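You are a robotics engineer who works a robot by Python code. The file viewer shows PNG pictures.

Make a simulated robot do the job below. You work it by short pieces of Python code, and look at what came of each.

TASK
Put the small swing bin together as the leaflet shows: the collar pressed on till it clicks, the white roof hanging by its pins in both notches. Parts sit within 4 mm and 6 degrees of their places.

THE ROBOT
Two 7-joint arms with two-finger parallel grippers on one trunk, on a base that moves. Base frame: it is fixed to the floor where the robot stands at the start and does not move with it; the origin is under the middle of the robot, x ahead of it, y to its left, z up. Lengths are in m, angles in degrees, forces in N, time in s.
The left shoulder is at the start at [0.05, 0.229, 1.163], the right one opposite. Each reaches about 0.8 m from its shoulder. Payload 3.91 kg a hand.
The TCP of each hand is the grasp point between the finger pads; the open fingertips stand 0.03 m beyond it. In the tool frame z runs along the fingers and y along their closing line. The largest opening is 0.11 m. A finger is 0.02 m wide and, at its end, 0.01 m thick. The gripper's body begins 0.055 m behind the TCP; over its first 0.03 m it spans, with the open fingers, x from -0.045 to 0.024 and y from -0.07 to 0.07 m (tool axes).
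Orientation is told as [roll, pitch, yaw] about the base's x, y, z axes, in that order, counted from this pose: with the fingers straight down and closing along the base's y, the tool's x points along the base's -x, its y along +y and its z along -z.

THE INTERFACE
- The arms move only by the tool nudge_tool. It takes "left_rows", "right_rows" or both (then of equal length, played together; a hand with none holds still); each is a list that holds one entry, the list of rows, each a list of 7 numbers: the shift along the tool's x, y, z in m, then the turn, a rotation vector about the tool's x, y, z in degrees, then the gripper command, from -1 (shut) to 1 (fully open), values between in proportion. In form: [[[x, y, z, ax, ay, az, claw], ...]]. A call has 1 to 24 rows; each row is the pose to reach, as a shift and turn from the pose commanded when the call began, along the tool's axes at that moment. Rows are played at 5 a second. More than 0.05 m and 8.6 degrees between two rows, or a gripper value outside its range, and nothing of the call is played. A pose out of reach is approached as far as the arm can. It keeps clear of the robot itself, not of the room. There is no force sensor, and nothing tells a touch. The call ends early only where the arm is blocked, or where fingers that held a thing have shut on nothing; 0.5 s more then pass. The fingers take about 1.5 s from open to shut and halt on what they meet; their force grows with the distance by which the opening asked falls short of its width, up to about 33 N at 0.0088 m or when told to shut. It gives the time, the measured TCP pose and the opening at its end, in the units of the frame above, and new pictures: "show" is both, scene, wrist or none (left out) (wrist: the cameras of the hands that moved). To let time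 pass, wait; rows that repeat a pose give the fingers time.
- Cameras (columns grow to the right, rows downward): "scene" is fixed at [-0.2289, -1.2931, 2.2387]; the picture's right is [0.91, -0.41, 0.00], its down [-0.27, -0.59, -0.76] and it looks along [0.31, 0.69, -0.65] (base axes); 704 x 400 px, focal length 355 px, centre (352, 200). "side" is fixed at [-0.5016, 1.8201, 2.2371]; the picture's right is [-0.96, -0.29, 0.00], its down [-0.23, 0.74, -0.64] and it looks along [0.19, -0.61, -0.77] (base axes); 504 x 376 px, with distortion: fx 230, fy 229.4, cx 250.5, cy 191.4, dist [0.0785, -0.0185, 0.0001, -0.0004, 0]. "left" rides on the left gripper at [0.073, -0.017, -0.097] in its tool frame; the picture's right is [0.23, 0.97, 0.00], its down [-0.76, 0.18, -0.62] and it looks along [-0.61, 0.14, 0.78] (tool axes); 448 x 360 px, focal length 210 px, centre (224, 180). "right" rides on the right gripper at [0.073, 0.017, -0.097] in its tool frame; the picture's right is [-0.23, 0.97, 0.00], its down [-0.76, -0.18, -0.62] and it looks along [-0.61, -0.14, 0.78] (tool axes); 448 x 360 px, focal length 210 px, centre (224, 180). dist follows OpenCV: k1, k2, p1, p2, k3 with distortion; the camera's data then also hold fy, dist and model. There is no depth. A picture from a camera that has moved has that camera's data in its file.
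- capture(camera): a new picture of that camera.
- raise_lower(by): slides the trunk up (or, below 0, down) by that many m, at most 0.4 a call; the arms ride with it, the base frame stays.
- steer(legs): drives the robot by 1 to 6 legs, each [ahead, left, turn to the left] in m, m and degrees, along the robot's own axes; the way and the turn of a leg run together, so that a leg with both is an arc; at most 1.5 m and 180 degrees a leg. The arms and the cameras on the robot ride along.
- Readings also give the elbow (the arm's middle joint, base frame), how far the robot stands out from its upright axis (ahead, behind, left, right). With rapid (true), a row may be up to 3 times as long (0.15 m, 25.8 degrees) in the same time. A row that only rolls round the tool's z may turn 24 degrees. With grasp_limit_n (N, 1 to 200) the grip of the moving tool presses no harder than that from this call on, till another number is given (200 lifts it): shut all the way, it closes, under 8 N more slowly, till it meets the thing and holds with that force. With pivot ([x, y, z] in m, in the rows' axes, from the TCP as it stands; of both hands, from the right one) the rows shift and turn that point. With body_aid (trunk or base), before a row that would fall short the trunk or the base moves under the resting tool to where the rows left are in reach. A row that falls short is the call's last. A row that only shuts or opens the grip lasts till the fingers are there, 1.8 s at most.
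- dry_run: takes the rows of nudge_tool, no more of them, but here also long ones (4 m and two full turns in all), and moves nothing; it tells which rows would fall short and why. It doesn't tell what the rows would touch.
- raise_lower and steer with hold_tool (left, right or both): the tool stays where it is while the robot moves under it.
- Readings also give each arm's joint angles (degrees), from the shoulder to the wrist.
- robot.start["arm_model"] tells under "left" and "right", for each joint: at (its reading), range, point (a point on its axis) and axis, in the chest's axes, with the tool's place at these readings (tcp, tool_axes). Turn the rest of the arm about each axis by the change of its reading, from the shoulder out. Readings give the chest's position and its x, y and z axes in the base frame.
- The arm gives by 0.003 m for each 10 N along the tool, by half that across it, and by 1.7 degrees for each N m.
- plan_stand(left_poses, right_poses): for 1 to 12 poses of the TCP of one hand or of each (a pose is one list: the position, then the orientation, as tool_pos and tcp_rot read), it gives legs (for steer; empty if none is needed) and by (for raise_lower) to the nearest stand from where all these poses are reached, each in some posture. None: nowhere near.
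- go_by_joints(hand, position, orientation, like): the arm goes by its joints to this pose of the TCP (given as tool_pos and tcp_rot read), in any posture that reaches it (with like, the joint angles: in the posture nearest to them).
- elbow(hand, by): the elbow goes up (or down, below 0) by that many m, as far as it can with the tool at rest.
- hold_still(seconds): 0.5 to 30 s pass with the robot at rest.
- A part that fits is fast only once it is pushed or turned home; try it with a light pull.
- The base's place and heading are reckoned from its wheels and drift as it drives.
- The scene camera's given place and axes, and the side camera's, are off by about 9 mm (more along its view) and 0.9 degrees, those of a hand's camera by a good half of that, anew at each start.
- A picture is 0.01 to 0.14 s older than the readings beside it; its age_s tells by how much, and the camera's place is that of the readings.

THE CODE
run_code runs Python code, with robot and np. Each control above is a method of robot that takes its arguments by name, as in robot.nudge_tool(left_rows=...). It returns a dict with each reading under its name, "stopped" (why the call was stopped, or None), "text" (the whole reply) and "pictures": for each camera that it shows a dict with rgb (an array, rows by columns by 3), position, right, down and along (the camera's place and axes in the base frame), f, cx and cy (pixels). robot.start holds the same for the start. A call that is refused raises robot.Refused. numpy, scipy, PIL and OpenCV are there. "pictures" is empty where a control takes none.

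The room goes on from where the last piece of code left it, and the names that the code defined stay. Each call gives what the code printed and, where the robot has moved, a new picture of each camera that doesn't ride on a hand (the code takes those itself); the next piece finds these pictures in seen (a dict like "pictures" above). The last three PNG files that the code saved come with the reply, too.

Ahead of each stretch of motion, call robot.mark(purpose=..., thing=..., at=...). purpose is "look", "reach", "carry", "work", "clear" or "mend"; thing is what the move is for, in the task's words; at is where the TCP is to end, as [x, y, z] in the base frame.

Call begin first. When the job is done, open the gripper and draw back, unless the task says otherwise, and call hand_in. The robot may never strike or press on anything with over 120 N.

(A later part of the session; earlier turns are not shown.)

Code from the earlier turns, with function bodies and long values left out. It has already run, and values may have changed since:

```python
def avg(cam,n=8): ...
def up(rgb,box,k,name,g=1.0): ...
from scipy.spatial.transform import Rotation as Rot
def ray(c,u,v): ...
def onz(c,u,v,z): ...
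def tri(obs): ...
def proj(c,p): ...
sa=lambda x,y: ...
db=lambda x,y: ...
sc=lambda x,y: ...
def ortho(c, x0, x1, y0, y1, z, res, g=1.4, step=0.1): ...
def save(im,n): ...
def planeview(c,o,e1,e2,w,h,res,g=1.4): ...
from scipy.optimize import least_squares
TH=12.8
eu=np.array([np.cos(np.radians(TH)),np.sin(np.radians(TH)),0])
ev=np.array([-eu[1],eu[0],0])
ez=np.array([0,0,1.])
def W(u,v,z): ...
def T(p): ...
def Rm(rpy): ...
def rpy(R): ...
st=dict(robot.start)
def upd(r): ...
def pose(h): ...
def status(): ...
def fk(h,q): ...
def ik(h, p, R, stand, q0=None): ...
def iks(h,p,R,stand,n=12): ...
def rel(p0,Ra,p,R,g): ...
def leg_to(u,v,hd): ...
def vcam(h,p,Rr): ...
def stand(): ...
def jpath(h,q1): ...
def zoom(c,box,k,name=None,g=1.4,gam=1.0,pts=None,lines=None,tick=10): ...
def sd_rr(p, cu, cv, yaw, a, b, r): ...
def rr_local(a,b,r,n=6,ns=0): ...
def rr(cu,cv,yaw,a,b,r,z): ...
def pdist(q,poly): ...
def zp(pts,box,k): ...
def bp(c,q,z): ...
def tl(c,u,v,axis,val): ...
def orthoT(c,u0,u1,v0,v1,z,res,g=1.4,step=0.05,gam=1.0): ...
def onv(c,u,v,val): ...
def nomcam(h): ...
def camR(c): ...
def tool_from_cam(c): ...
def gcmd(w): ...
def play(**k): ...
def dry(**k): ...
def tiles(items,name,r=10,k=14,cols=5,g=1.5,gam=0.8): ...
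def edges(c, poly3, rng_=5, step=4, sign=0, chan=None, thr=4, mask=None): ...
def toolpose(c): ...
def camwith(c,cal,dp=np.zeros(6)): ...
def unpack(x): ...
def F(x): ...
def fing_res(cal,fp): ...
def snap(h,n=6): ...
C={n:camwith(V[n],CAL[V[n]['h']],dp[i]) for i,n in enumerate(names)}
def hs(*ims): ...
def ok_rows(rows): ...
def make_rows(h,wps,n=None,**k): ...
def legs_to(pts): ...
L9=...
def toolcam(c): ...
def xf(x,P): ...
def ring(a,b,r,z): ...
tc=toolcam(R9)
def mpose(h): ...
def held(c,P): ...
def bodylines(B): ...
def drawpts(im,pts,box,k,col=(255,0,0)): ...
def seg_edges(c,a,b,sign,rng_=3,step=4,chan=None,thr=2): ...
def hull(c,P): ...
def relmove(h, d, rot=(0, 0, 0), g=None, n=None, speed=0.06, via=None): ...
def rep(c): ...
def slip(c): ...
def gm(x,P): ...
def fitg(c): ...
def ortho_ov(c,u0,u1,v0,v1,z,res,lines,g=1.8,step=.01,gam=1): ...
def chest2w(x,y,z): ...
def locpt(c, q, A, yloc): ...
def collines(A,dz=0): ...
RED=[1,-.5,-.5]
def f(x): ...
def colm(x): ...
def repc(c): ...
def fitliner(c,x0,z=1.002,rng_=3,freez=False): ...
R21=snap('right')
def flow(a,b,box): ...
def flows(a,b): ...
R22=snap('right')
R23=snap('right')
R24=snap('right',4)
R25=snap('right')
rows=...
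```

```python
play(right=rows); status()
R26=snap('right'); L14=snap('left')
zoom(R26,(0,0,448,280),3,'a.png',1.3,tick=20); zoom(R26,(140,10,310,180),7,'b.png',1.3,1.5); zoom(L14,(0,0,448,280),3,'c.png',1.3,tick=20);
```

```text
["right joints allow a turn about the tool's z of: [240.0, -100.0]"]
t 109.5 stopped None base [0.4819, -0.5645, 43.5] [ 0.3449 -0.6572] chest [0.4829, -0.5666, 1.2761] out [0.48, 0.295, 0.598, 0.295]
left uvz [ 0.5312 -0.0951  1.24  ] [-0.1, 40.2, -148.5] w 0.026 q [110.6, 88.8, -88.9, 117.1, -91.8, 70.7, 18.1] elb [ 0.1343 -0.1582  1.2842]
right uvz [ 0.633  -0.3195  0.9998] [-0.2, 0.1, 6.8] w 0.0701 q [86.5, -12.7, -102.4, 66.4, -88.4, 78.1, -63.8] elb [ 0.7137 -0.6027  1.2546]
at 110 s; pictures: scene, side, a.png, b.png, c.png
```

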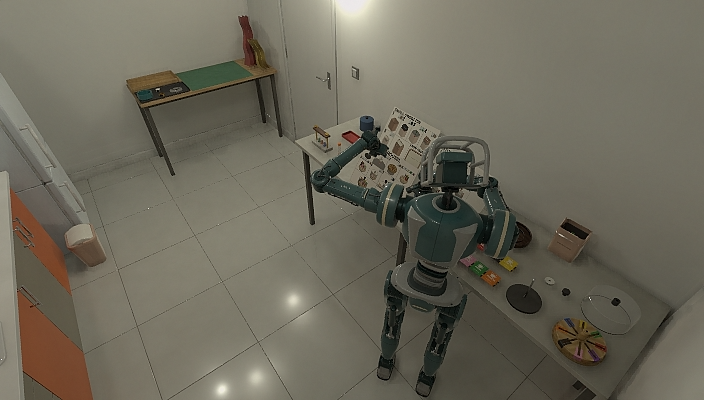

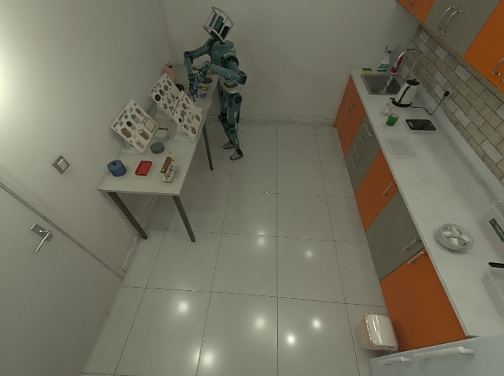

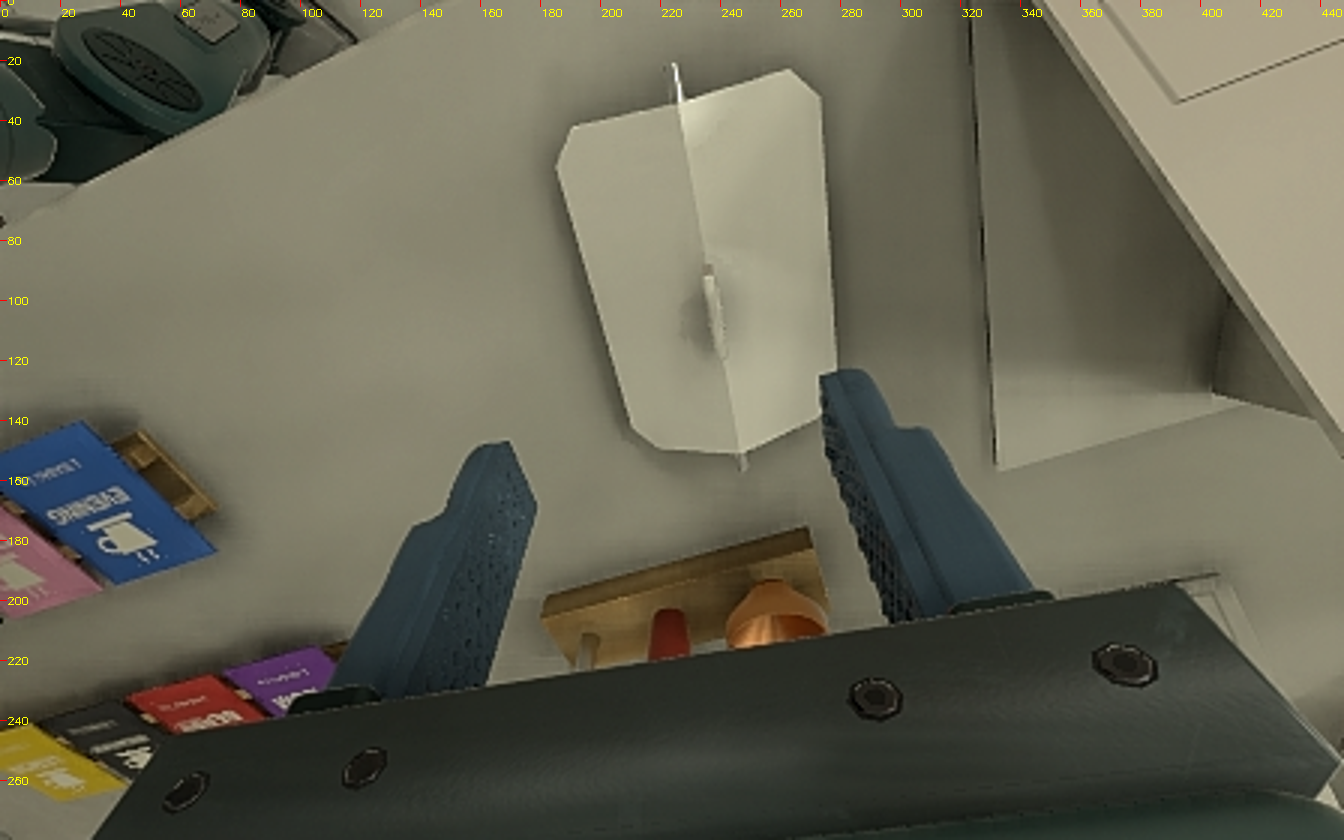

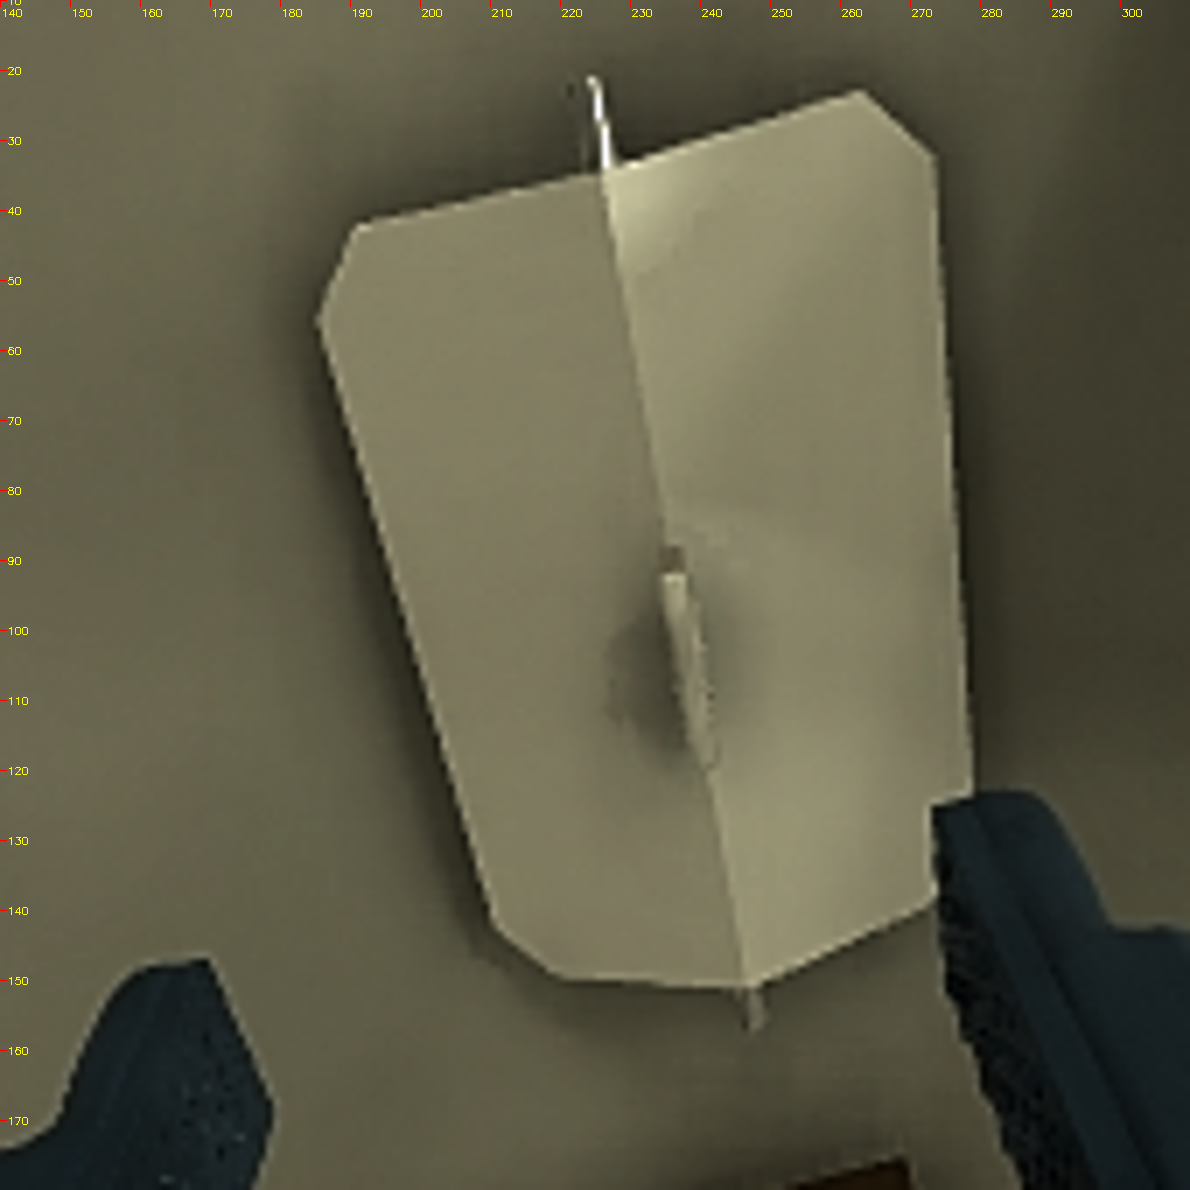

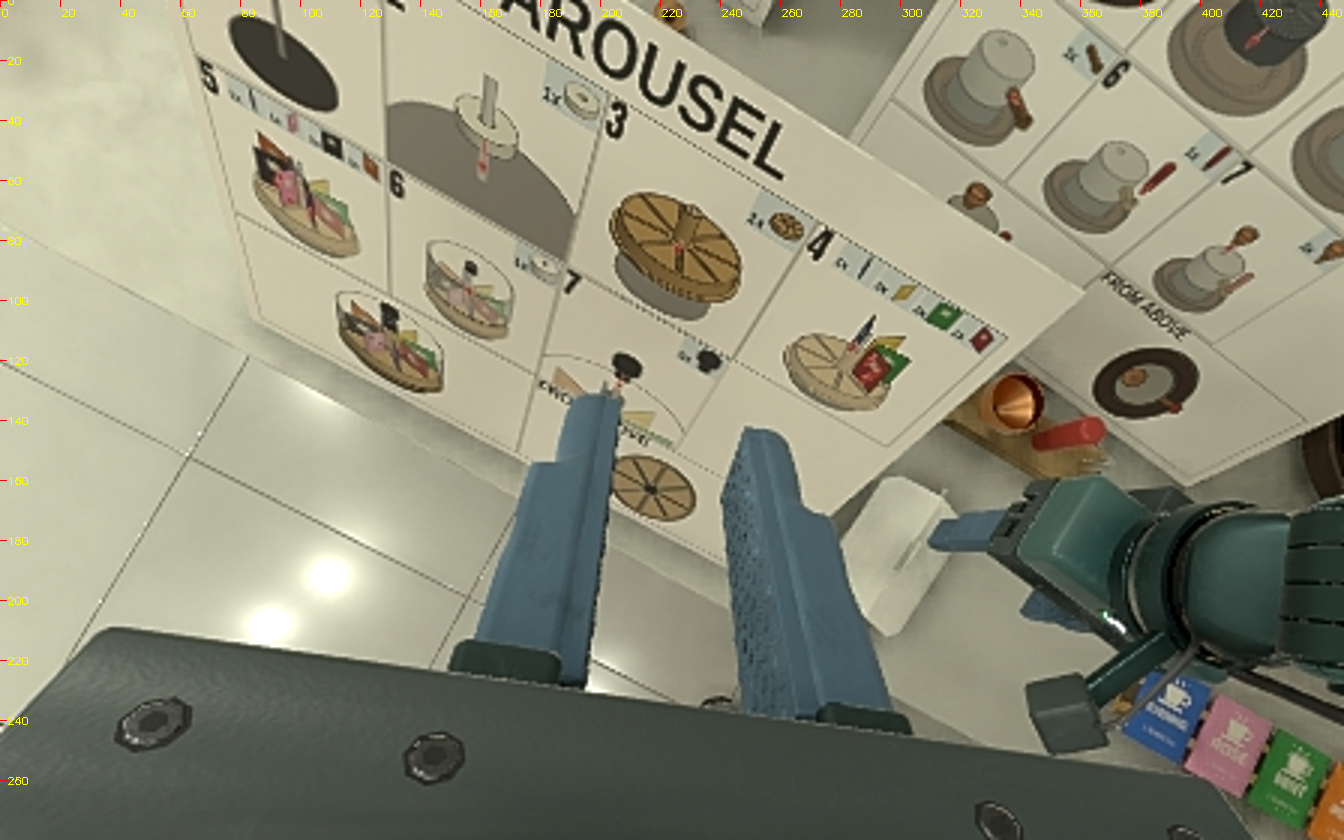

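```python
def roofpts(sh):
    Lh,w,c1,c2,h,Lp,zp_,fl,fh=sh   # origin on the ridge top, x along the ridge, z up
    zc=-h*(w-c2)/w
    return dict(rn=[-Lh,0,0],rf=[Lh,0,0],a1=[-Lh,-(w-c2),zc],a2=[-(Lh-c1),-w,-h],a3=[Lh-c1,-w,-h],a4=[Lh,-(w-c2),zc],b1=[-Lh,w-c2,zc],b2=[-(Lh-c1),w,-h],b3=[Lh-c1,w,-h],b4=[Lh,w-c2,zc],pn=[-Lp,0,-zp_],pf=[Lp,0,-zp_],fnb=[-fl,0,0],fnt=[-fl,0,fh],fft=[fl,0,fh],ffb=[fl,0,0])
ob=dict(rn=(603,172),rf=(747,988),a1=(356,225),a2=(317,320),a3=(492,924),a4=(557,976),b1=(862,89),b2=(936,156),pn=(587,76),pf=(756,1028),fnb=(671,546),fnt=(674,573),fft=(708,770))
ob={k:zp(v,(140,10),7) for k,v in ob.items()}
def rw(x,P):
    P=np.atleast_2d(P); Q=Rot.from_euler('z',x[2],degrees=True).apply(P)+[x[0],x[1],.8632+x[7]]; return Q@np.array([eu,ev,ez])
def f(x):
    m=roofpts(x[3:]); return np.concatenate([proj(R26,rw(x,m[k]))[0]-v for k,v in ob.items()])
s=least_squares(f,[.637,-.305,-7,.056,.042,.009,.009,.022,.065,.002,.014,.008],x_scale=[1e-3,1e-3,1]+[1e-3]*9); print(s.x,s.fun.round(1)); RF=s.x
def rooflines(sh,tf):
    m=roofpts(sh); return [tf(np.array([m[k] for k in l])) for l in(['rn','a1','a2','a3','a4','rf','b4','b3','b2','b1','rn'],['pn','pf'],['fnb','fnt','fft','ffb'])]
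zoom(L14,(270,150,330,220),14,'a.png',1.3,1.3,lines=rooflines(RF[3:],lambda P:rw(RF,P)));
zoom(L14,(270,150,330,220),14,'b.png',1.3,1.5);
zoom(C['R1'],(65,125,125,185),16,'c.png',1.4,lines=rooflines(RF[3:],lambda P:rw(RF,P)));
```

```text
[ 0.6339 -0.3044 -6.5207  0.058   0.043   0.0096  0.0096  0.0218  0.0671
  0.0016  0.0139  0.012 ] [-0.  -0.3  0.2  0.   0.   0.1 -0.1 -0.1  0.2  0.1 -0.  -0.3 -0.   0.1
  0.2  0.2 -0.1  0.  -0.1  0.  -0.2  0.2 -0.1 -0.1  0.1  0.1]
at 110 s; pictures: a.png, b.png, c.png
```

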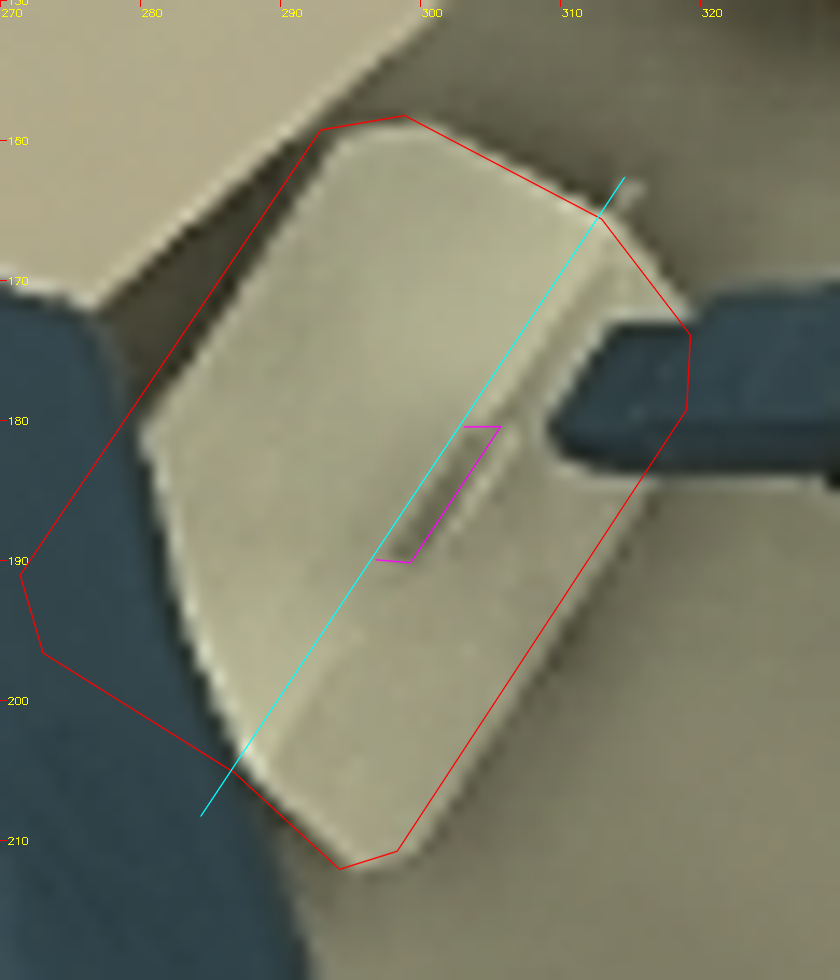

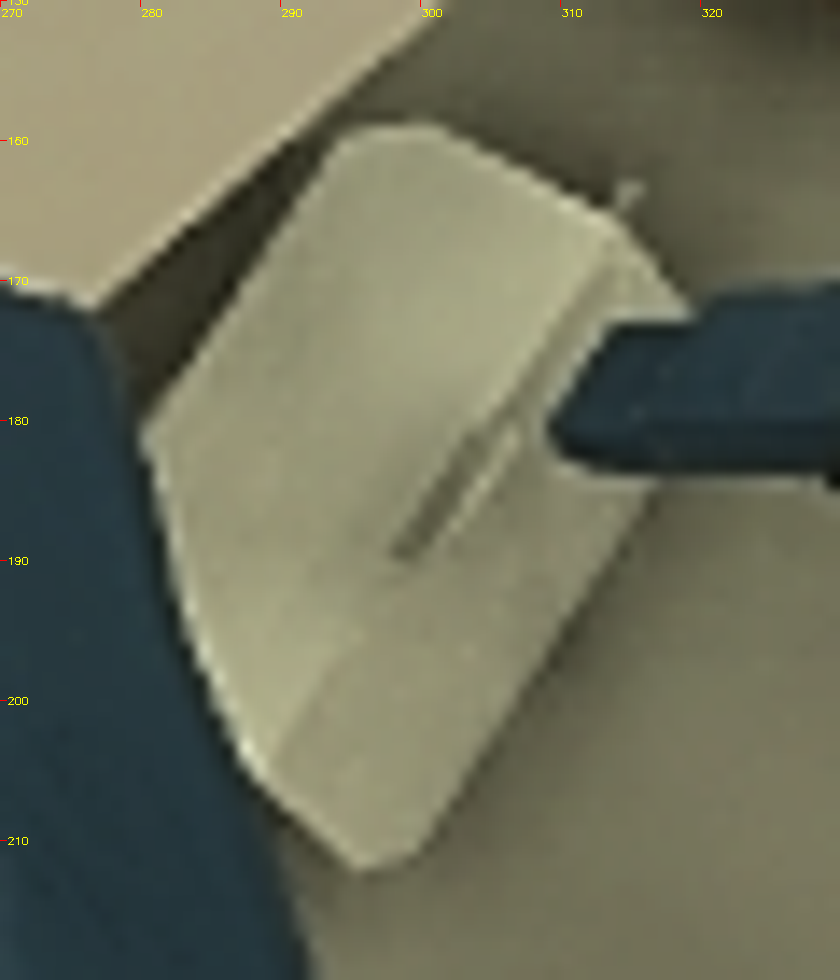

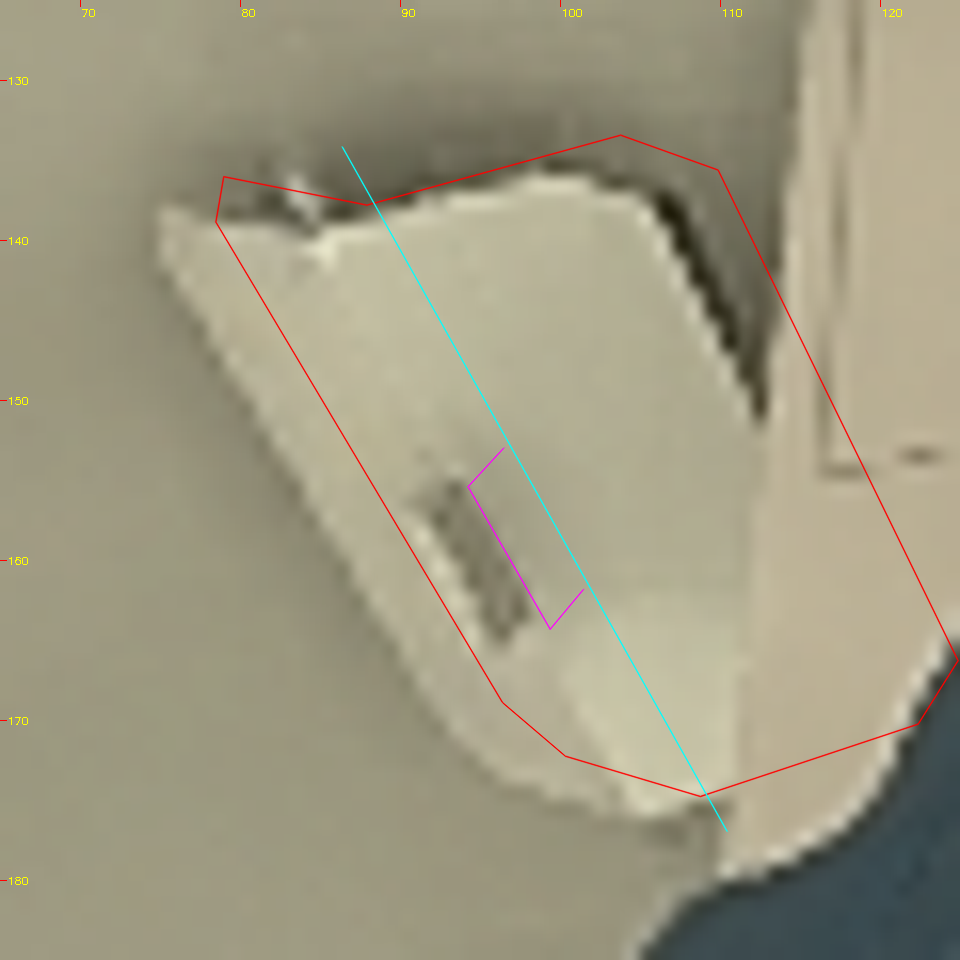

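```python
Rr_=Rm([0,0,TH+RF[2]])
rows=make_rows('right',[(W(RF[0],RF[1],.945),Rr_,gcmd(.026))],speed=0.06,start=(R26['tp'],R26['tR']))
play(right=rows); status()
R27=snap('right')
zoom(R27,(130,10,320,210),6,'a.png',1.3,1.4,lines=rooflines(RF[3:],lambda P:rw(RF,P)));zoom(R27,(130,10,320,210),6,'b.png',1.3,1.4);
```

```text
["right joints allow a turn about the tool's z of: [240.0, -100.0]"]
t 111.0 stopped None base [0.4819, -0.5645, 43.5] [ 0.3449 -0.6572] chest [0.4829, -0.5666, 1.2762] out [0.481, 0.295, 0.598, 0.295]
left uvz [ 0.5312 -0.0951  1.24  ] [-0.1, 40.2, -148.5] w 0.026 q [110.6, 88.8, -88.9, 117.1, -91.8, 70.7, 18.1] elb [ 0.1343 -0.1582  1.2842]
right uvz [ 0.6323 -0.3043  0.9456] [-0.1, 0.1, 6.8] w 0.0257 q [79.9, -17.8, -106.0, 55.6, -90.9, 74.0, -68.3] elb [ 0.6929 -0.5851  1.2182]
at 111 s; pictures: scene, side, a.png, b.png
```

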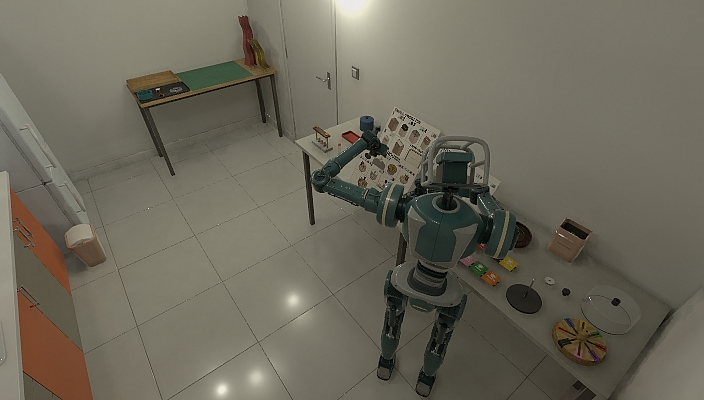

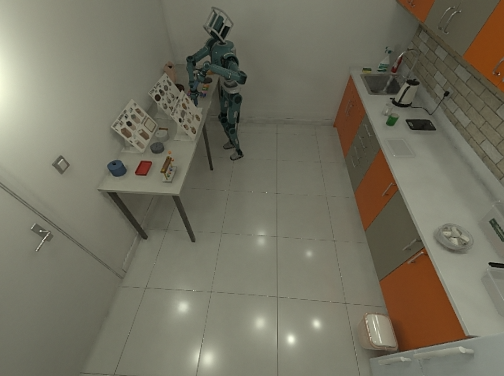

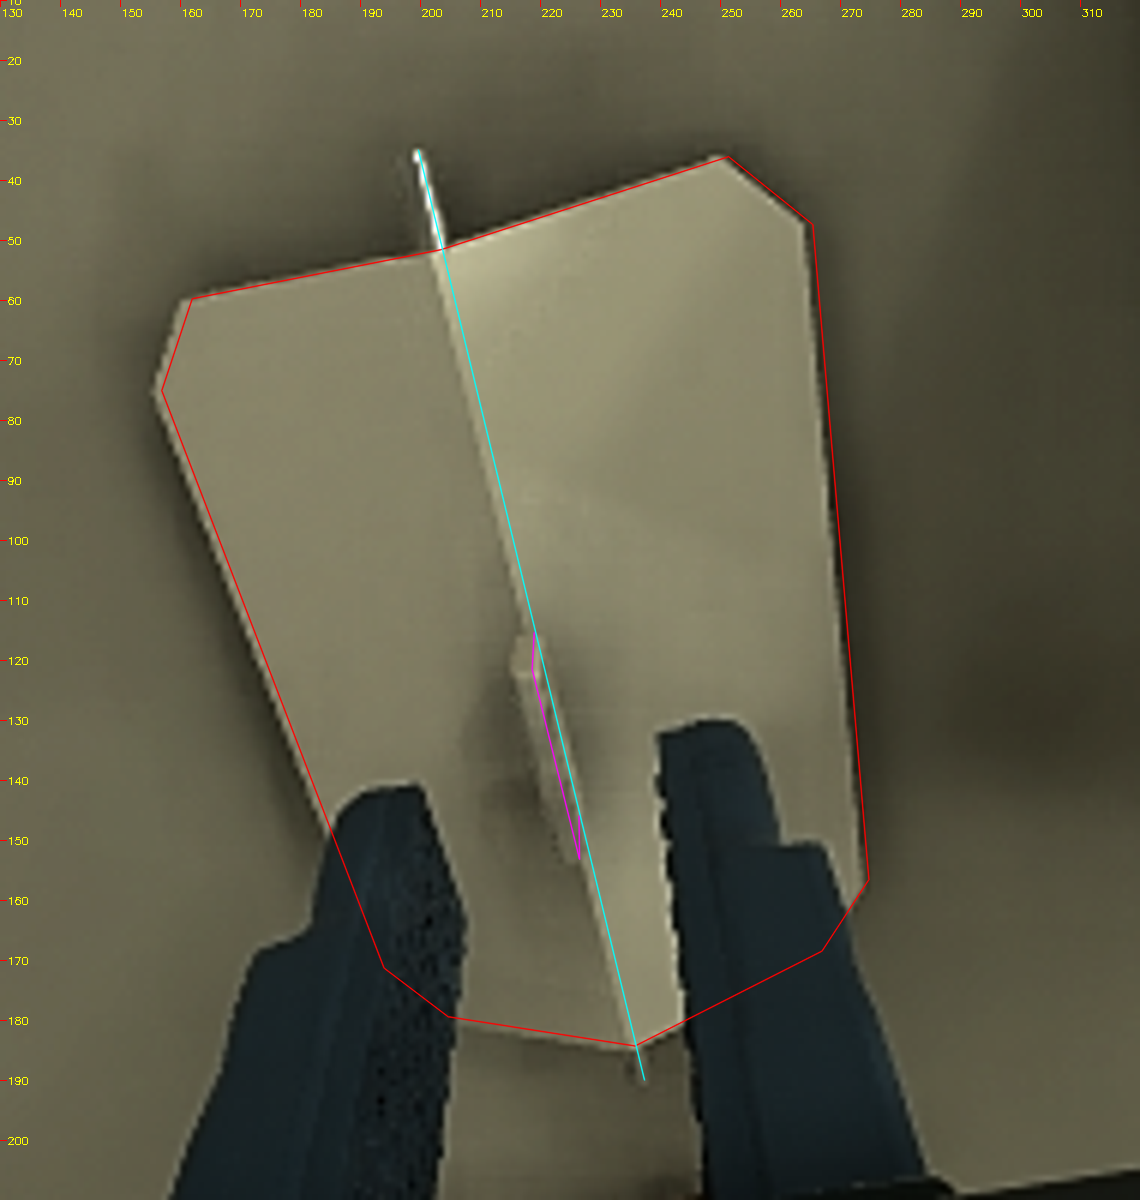

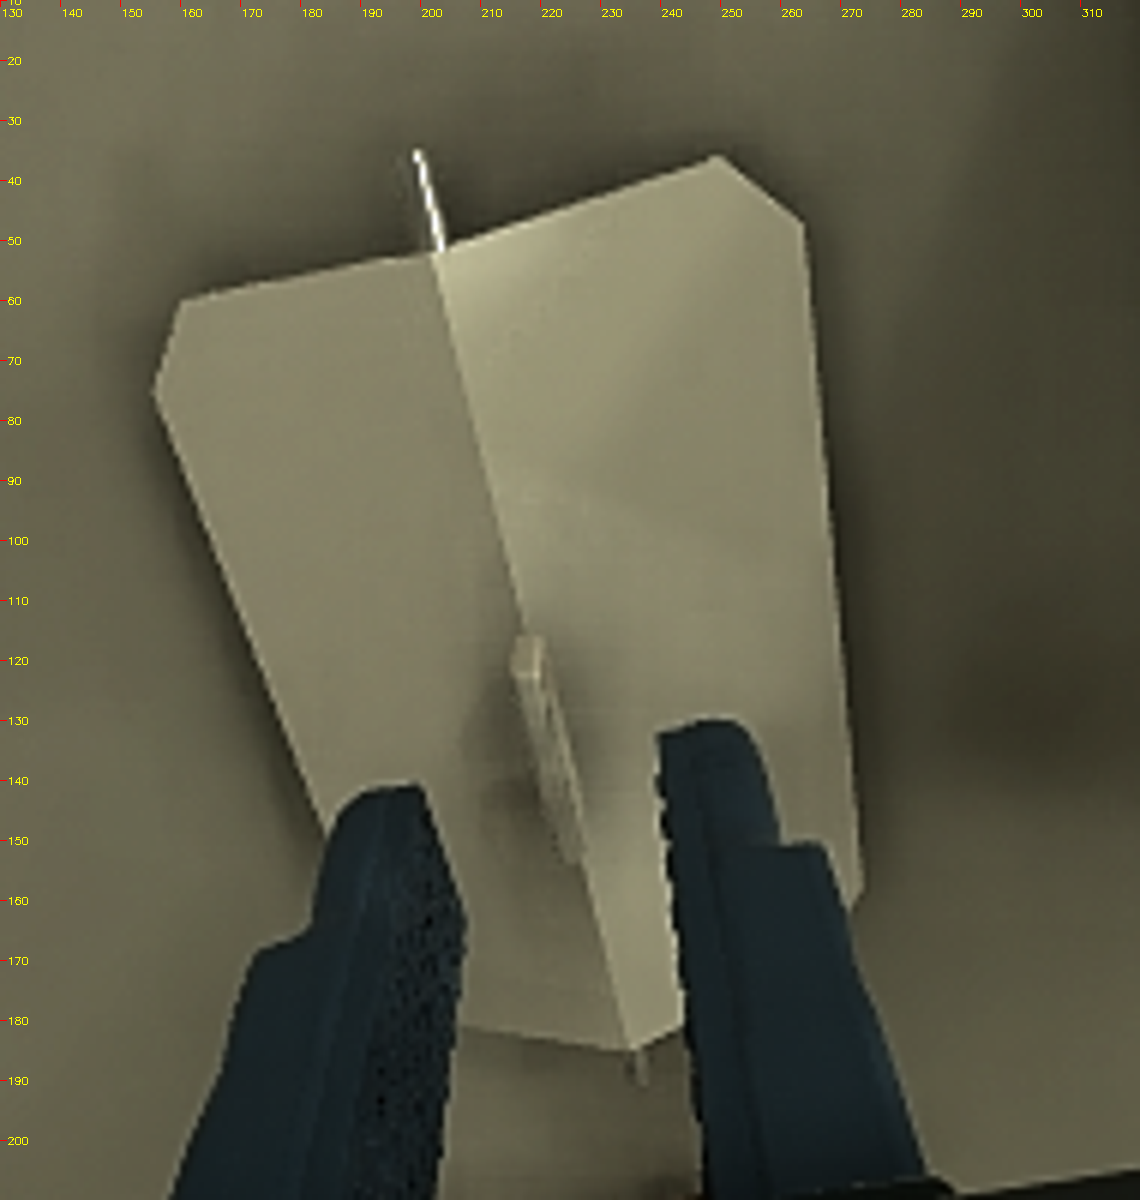

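```python
ob2=dict(rn=(434,252),rf=(629,1050),a1=(181,300),a2=(153,394),b1=(718,155),b2=(804,224),b3=(862,887),pn=(413,150),pf=(642,1085),fnb=(527,635),fnt=(526,676))
ob2={k:zp(v,(130,10),6) for k,v in ob2.items()}; mr=roofpts(RF[3:])
s=least_squares(lambda x:np.concatenate([proj(R27,rw(np.r_[x[:3],RF[3:]],mr[k])+[0,0,x[3]])[0]-v for k,v in ob2.items()]),np.r_[RF[:3],0],x_scale=[1e-3,1e-3,1,1e-3]); print(s.x,s.fun.round(1),T(R27['tp']),rpy(R27['tR']))
x=s.x; assert abs(x[3])<.002
rows=make_rows('right',[(W(x[0],x[1],.885+x[3]+.0312),Rm([0,0,TH+x[2]]),gcmd(.018))],speed=0.04,start=(R27['tp'],R27['tR']))
rows=np.vstack([rows,np.r_[rows[-1,:6],-1]])
t=robot.dry_run(right_rows=[rows.tolist()])['text']; print(t)
if 'every row' in t:
    play(right=rows,grasp_limit_n=20); status()
    R28=snap('right'); zoom(R28,(120,10,320,230),5.5,'a.png',1.3,1.2,lines=rooflines(RF[3:],lambda P:rw(np.r_[x[:3],RF[3:]],P)+[0,0,x[3]]));
```

```text
[ 0.6336 -0.3053 -6.5162  0.0012] [-0.4 -0.1  0.2  0.1  0.3  0.1 -0.1 -0.2  0.6  0.4  0.5  0.3  0.5 -0.6
 -0.7  0.1 -0.4 -0.   0.   0.1 -0.3 -0.5] [ 0.6328 -0.304   0.9453] [-0.0069 -0.1012  6.7551]
every row is in reach
["right joints allow a turn about the tool's z of: [240.0, -100.0]"]
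t 113.7 stopped None base [0.4819, -0.5645, 43.5] [ 0.3449 -0.6572] chest [0.4829, -0.5666, 1.2761] out [0.481, 0.295, 0.598, 0.295]
left uvz [ 0.5311 -0.095   1.2399] [-0.1, 40.2, -148.5] w 0.026 q [110.6, 88.8, -89.0, 117.1, -91.8, 70.7, 18.1] elb [ 0.1343 -0.1582  1.2842]
right uvz [ 0.6334 -0.306   0.9176] [0.2, 0.3, 6.1] w 0.0026 q [76.8, -18.0, -107.6, 53.5, -92.1, 71.5, -68.7] elb [ 0.689  -0.5858  1.2014]
at 114 s; pictures: scene, side, a.png
```

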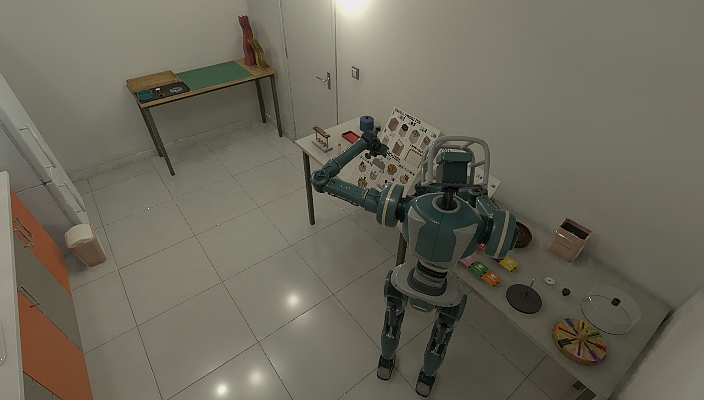

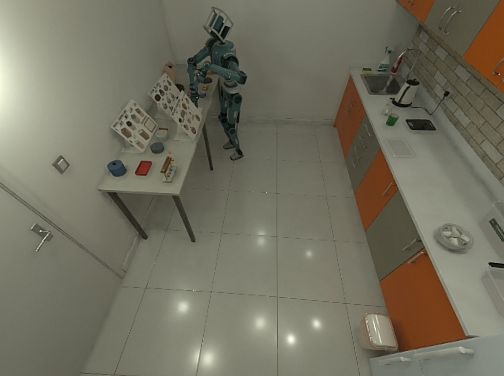

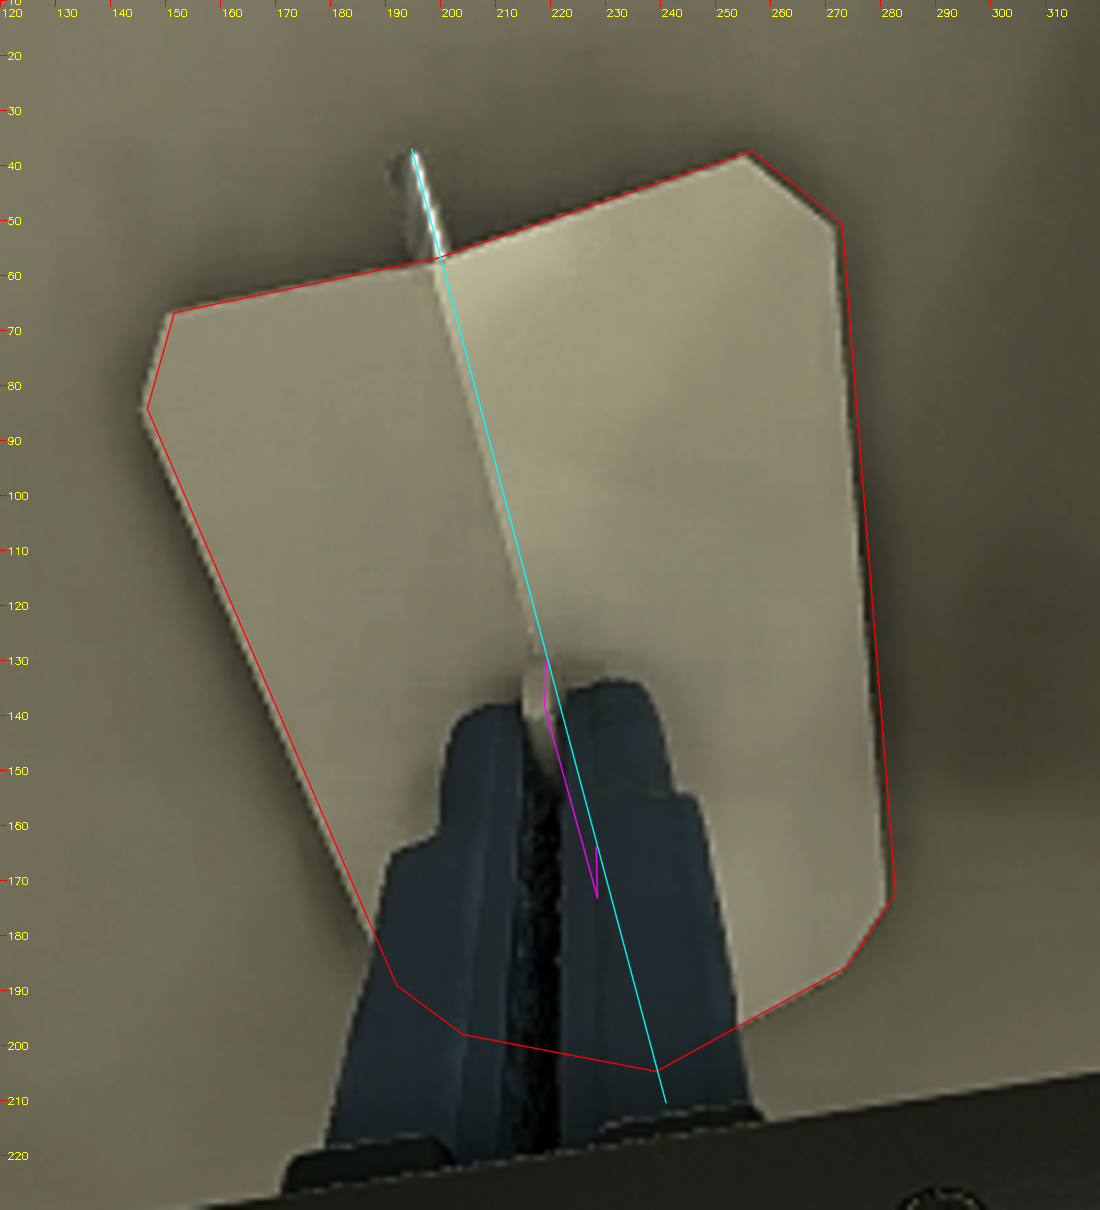

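```python
def fitcollar(c,x0,mask,rng_=4,z=1.0235,chan=RED,zsd=1.0):
    e=edges(c,rr(*x0,.0627,.0486,.016,z),rng_,4,-1,chan=chan,thr=1.5,mask=mask)
    s=least_squares(lambda x:np.r_[sd_rr(bp(c,e,x[3]),*x[:3],.0627,.0486,.016)*1000,(x[3]-z)*1000/zsd],[*x0,z],x_scale=[1e-3,1e-3,1,1e-3],loss='soft_l1',f_scale=.5); print('collar',s.x,len(e),s.fun.std()); return s.x,e
c25,e=fitcollar(R25,[1.0765,-.9127,2.2],lambda u,v:(u<209 and v>58) or (u>268 and v>32 and not(u<270 and v>160)))
zoom(R25,(140,10,300,205),6,'c.png',1.5,lines=[rr(*c25[:3],.0627,.0486,.016,c25[3]),rr(*c25[:3],.0597,.0456,.013,c25[3])])
robot.mark(purpose='carry',thing='white roof',at=W(1.0765,-.9125,1.074).tolist())
play(right=relmove('right',(0,-.012,.07),speed=0.09,via=[(0,-.001,.02)]))
R29=snap('right',3); fl=flow(R28,R29,(235,30,285,70)); fl2=flow(R28,R29,(138,55,175,100)); print(fl,fl2,st['right_gripper_width'])
if fl and fl2 and np.abs(fl[0]).max()<2 and np.abs(fl2[0]).max()<2:
    Rz_=Rm([0,0,TH-90+2.2])
    rows=make_rows('right',[(W(.79,-.62,1.125),Rm([0,0,TH-45]),-1),(W(1.072,-.908,1.13),Rz_,-1)],n=24,speed=0.17,rs=28,start=(R29['tp'],R29['tR']))
    play(right=rows)
    play(right=make_rows('right',[(W(c25[0],c25[1],1.099),Rz_,-1)],speed=0.05,start=mpose('right'))); status()
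    R30=snap('right'); zoom(R30,(120,10,320,230),5.5,'a.png',1.3,1.1)
```

```text
collar [ 1.0774 -0.9115  2.0056  1.0235] 71 0.1348600431494738
["right joints allow a turn about the tool's z of: [230.0, -100.0]"]
(array([0.37, 0.32]), 0.933) (array([-0.04, -0.35]), 0.931) 0.003
["right joints allow a turn about the tool's z of: [240.0, -90.0]"]
["right joints allow a turn about the tool's z of: [250.0, -90.0]"]
t 121.8 stopped None base [0.4819, -0.5645, 43.5] [ 0.3449 -0.6572] chest [0.4829, -0.5666, 1.2759] out [0.575, 0.295, 0.598, 0.639]
left uvz [ 0.5312 -0.0951  1.24  ] [-0.1, 40.2, -148.5] w 0.026 q [110.2, 88.7, -88.5, 117.1, -91.8, 70.7, 18.1] elb [ 0.1343 -0.1582  1.2842]
right uvz [ 1.0776 -0.9104  1.0999] [0.4, -0.1, -75.2] w 0.003 q [98.0, 61.2, -102.2, 46.2, -83.8, 88.7, -76.6] elb [ 0.7844 -0.9734  1.2892]
at 122 s; pictures: scene, side, c.png, a.png
```

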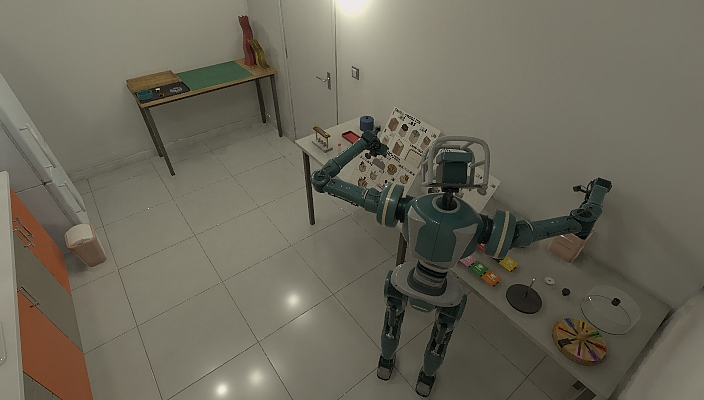

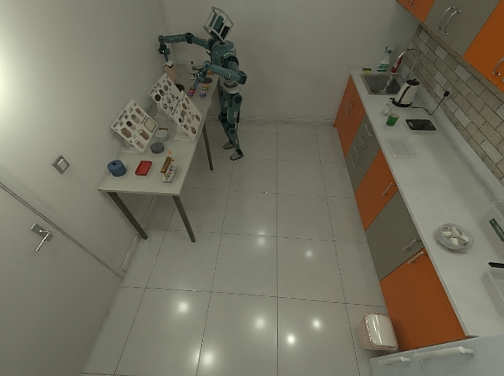

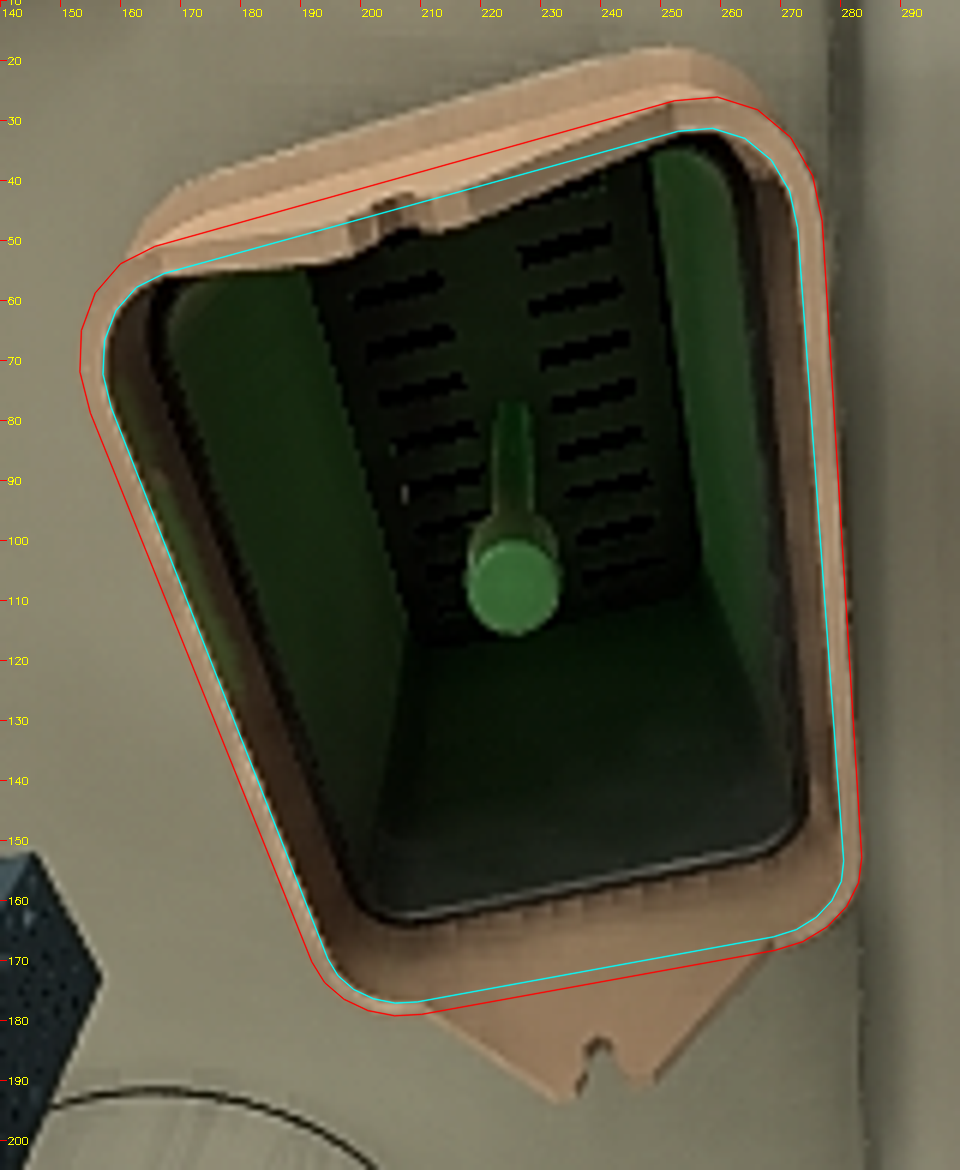

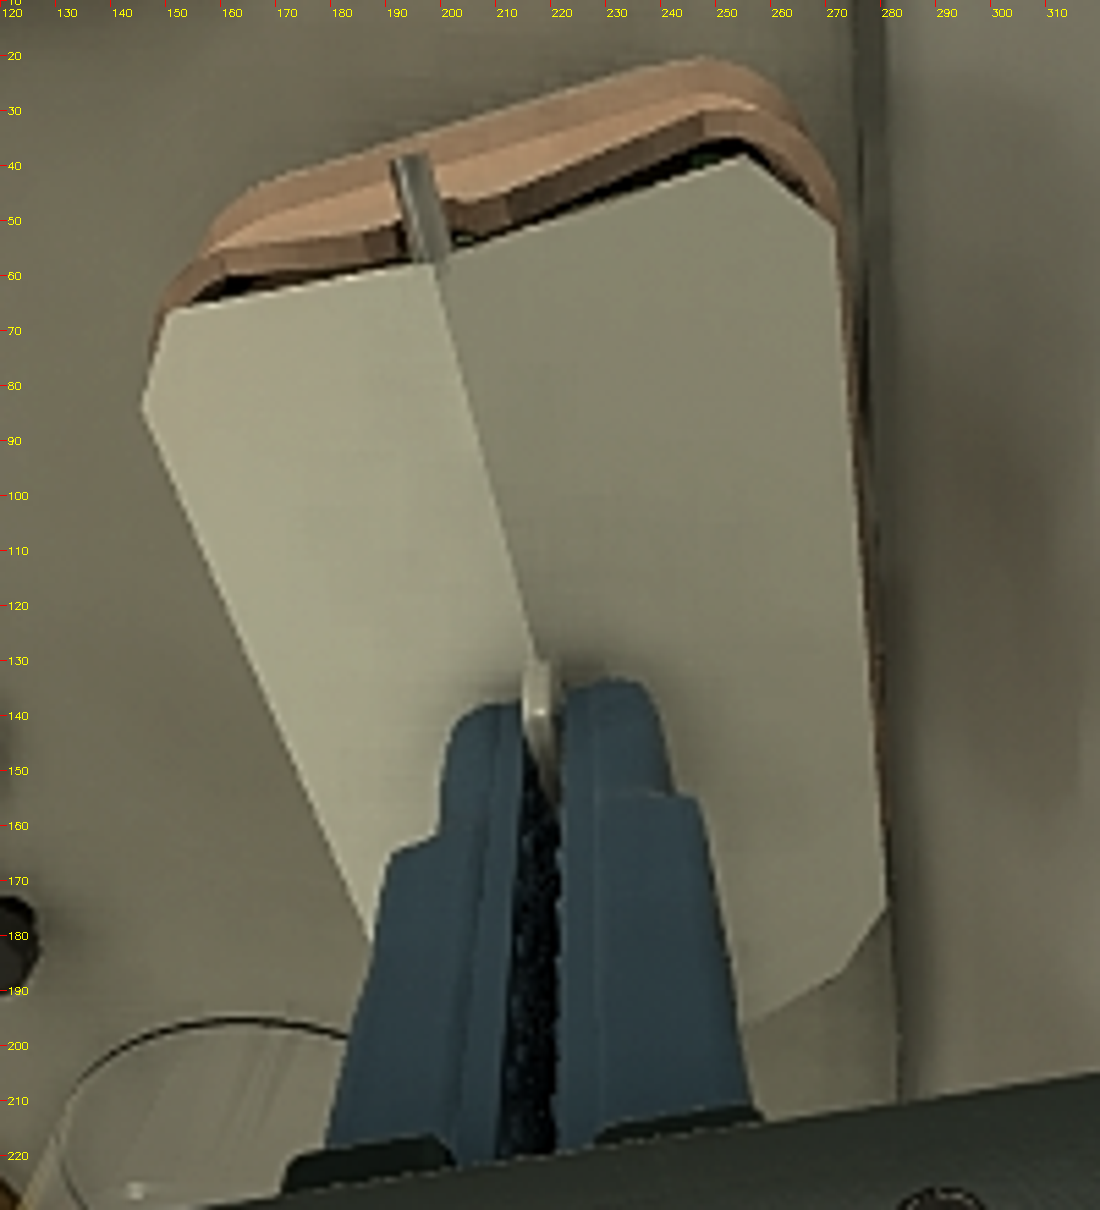

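```python
ob3=dict(rn=(433,263),a1=(168,310),a2=(141,408),b1=(745,154),b2=(835,229),b3=(886,906),b4=(840,974),fnb=(540,659),fnt=(538,711))
ob3={k:zp(v,(120,10),5.5) for k,v in ob3.items()}
FL=np.diag([-1,1,-1.])
def rt_(x,P): return xf(x,np.atleast_2d(P)*x[6]@FL)
s=least_squares(lambda x:np.r_[np.concatenate([proj(tc,rt_(x,mr[k]))[0]-v for k,v in ob3.items()]),(x[2]-31.4)*1],[0,0,31.2,0,0,0,1.],x_scale=[1,1,1,1,1,1,.01]); print(s.x,s.fun.round(1)); XR=s.x
def repr_(c): print('ridge centre',T(held(c,rt_(XR,[0,0,0])))[0],'pins',T(held(c,rt_(XR,[[-.061,0,-.0016],[.061,0,-.0016]]))).round(4).tolist(),'rot',rpy(c['tR']@Rot.from_rotvec(np.radians(XR[3:6])).as_matrix())-[0,0,TH-90])
repr_(R30)
def fitcollar2(c,x0):
    e0=edges(c,rr(*x0,.0627,.0486,.016,1.0235),3,3,-1,chan=RED,thr=1.0,mask=lambda u,v:(u<156 and v<72 and v>57) or (u>266 and v<48) or (u>270 and 56<v<150))
    e1=edges(c,rr(*x0,.0669,.0528,.0197,.979),3,3,-1,chan=RED,thr=1.0,mask=lambda u,v:v<53-(u-158)*.22)
    s=least_squares(lambda x:np.r_[sd_rr(bp(c,e0,1.0235),*x,.0627,.0486,.016)*1000,sd_rr(bp(c,e1,.979),*x,.0669,.0528,.0197)*1000],x0,x_scale=[1e-3,1e-3,1],loss='soft_l1',f_scale=.5); print('collar',s.x,len(e0),len(e1),s.fun.round(1)); return s.x
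fitcollar2(R25,c25[:3]); c30=fitcollar2(R30,c25[:3]); print(rpy(R25['tR']),rpy(R30['tR']))
def gable(A,yl):
    P=np.array([(-.032,1.0235),(-.008,1.054),(-.0048,1.054),(-.0026,1.0475),(-.0026,1.040),(0,1.039),(.0026,1.040),(.0026,1.0475),(.0048,1.054),(.008,1.054),(.032,1.0235)])
    Q=Rot.from_euler('z',A[2],degrees=True).apply(np.c_[P[:,0],np.full(len(P),yl),P[:,1]])+[A[0],A[1],0]; return Q@np.array([eu,ev,ez])
print('notches',T(gable(c30,.061))[5],T(gable(c30,-.061))[5])
zoom(R30,(140,10,285,90),10,'a.png',1.7,lines=[gable(c30,.0627),gable(c30,.0597)]+rooflines(RF[3:],lambda P:held(R30,rt_(XR,P))));
```

```text
[-0.7441 -0.2687 31.4     0.4451 -0.9397  0.2372  1.0093] [-0.1 -0.9  0.   0.4 -0.1  0.1  0.3  0.5  0.2  0.1  0.3 -0.8 -0.2  0.1
 -0.2  0.9 -0.3 -0.5  0. ]
ridge centre [ 1.077  -0.9109  1.0676] pins [[1.0751, -0.8494, 1.065], [1.0789, -0.9724, 1.067]] rot [-0.1771 -0.9304  1.7698]
collar [ 1.0774 -0.9118  2.0884] 44 40 [-0.1 -0.1 -0.2 -0.1 -0.1  0.1  0.5  1.5 -0.   0.  -0.  -0.1 -0.  -0.2
 -0.1 -0.1  0.1  0.2  0.  -0.2 -0.1  0.   0.1  0.2  0.1 -0.   0.1  0.2
  0.2  0.1 -0.  -0.   0.1  0.2 -0.  -0.1 -0.   0.1  0.1  0.1  0.1  0.
  0.1  0.2 -0.2 -0.3 -0.4 -0.4 -0.5 -0.5 -0.3 -0.3 -0.2 -0.2 -0.1  0.1
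  0.2  0.3  0.3  0.3  0.1  0.1  0.2  0.1  0.2  0.2  0.2  0.1  0.  -0.1
 -0.   0.1  0.1 -0.  -0.  -0.  -0.  -0.2 -0.3 -0.2 -0.1  0.1  0.1  0.4]
collar [ 1.0771 -0.9125  2.2974] 42 40 [-0.2 -0.2 -0.3 -0.3 -0.1  0.1  0.  -0.   0.1  0.1 -0.1 -0.1  0.2  0.2
  0.2 -0.1  0.1  0.1  0.1 -0.2 -0.   0.1  0.1  0.   0.   0.   0.2  0.3
  0.3  0.   0.1  0.2 -0.  -0.   0.1  0.2  0.2 -0.1  0.   0.2  0.2 -0.
 -0.2 -0.5 -0.5 -0.5 -0.5 -0.5 -0.4 -0.4 -0.3 -0.1 -0.   0.1  0.2  0.1
  0.   0.2  0.1  0.1  0.2  0.3  0.2  0.2  0.   0.1  0.1  0.2  0.3  0.3
  0.   0.   0.   0.   0.1  0.1 -0.  -0.1 -0.2 -0.2  0.2  0.3]
[ -0.0376  -0.4595 -75.1499] [  0.2661   0.0092 -75.1922]
notches [ 1.0746 -0.8515  1.039 ] [ 1.0795 -0.9734  1.039 ]
at 122 s; pictures: a.png
```

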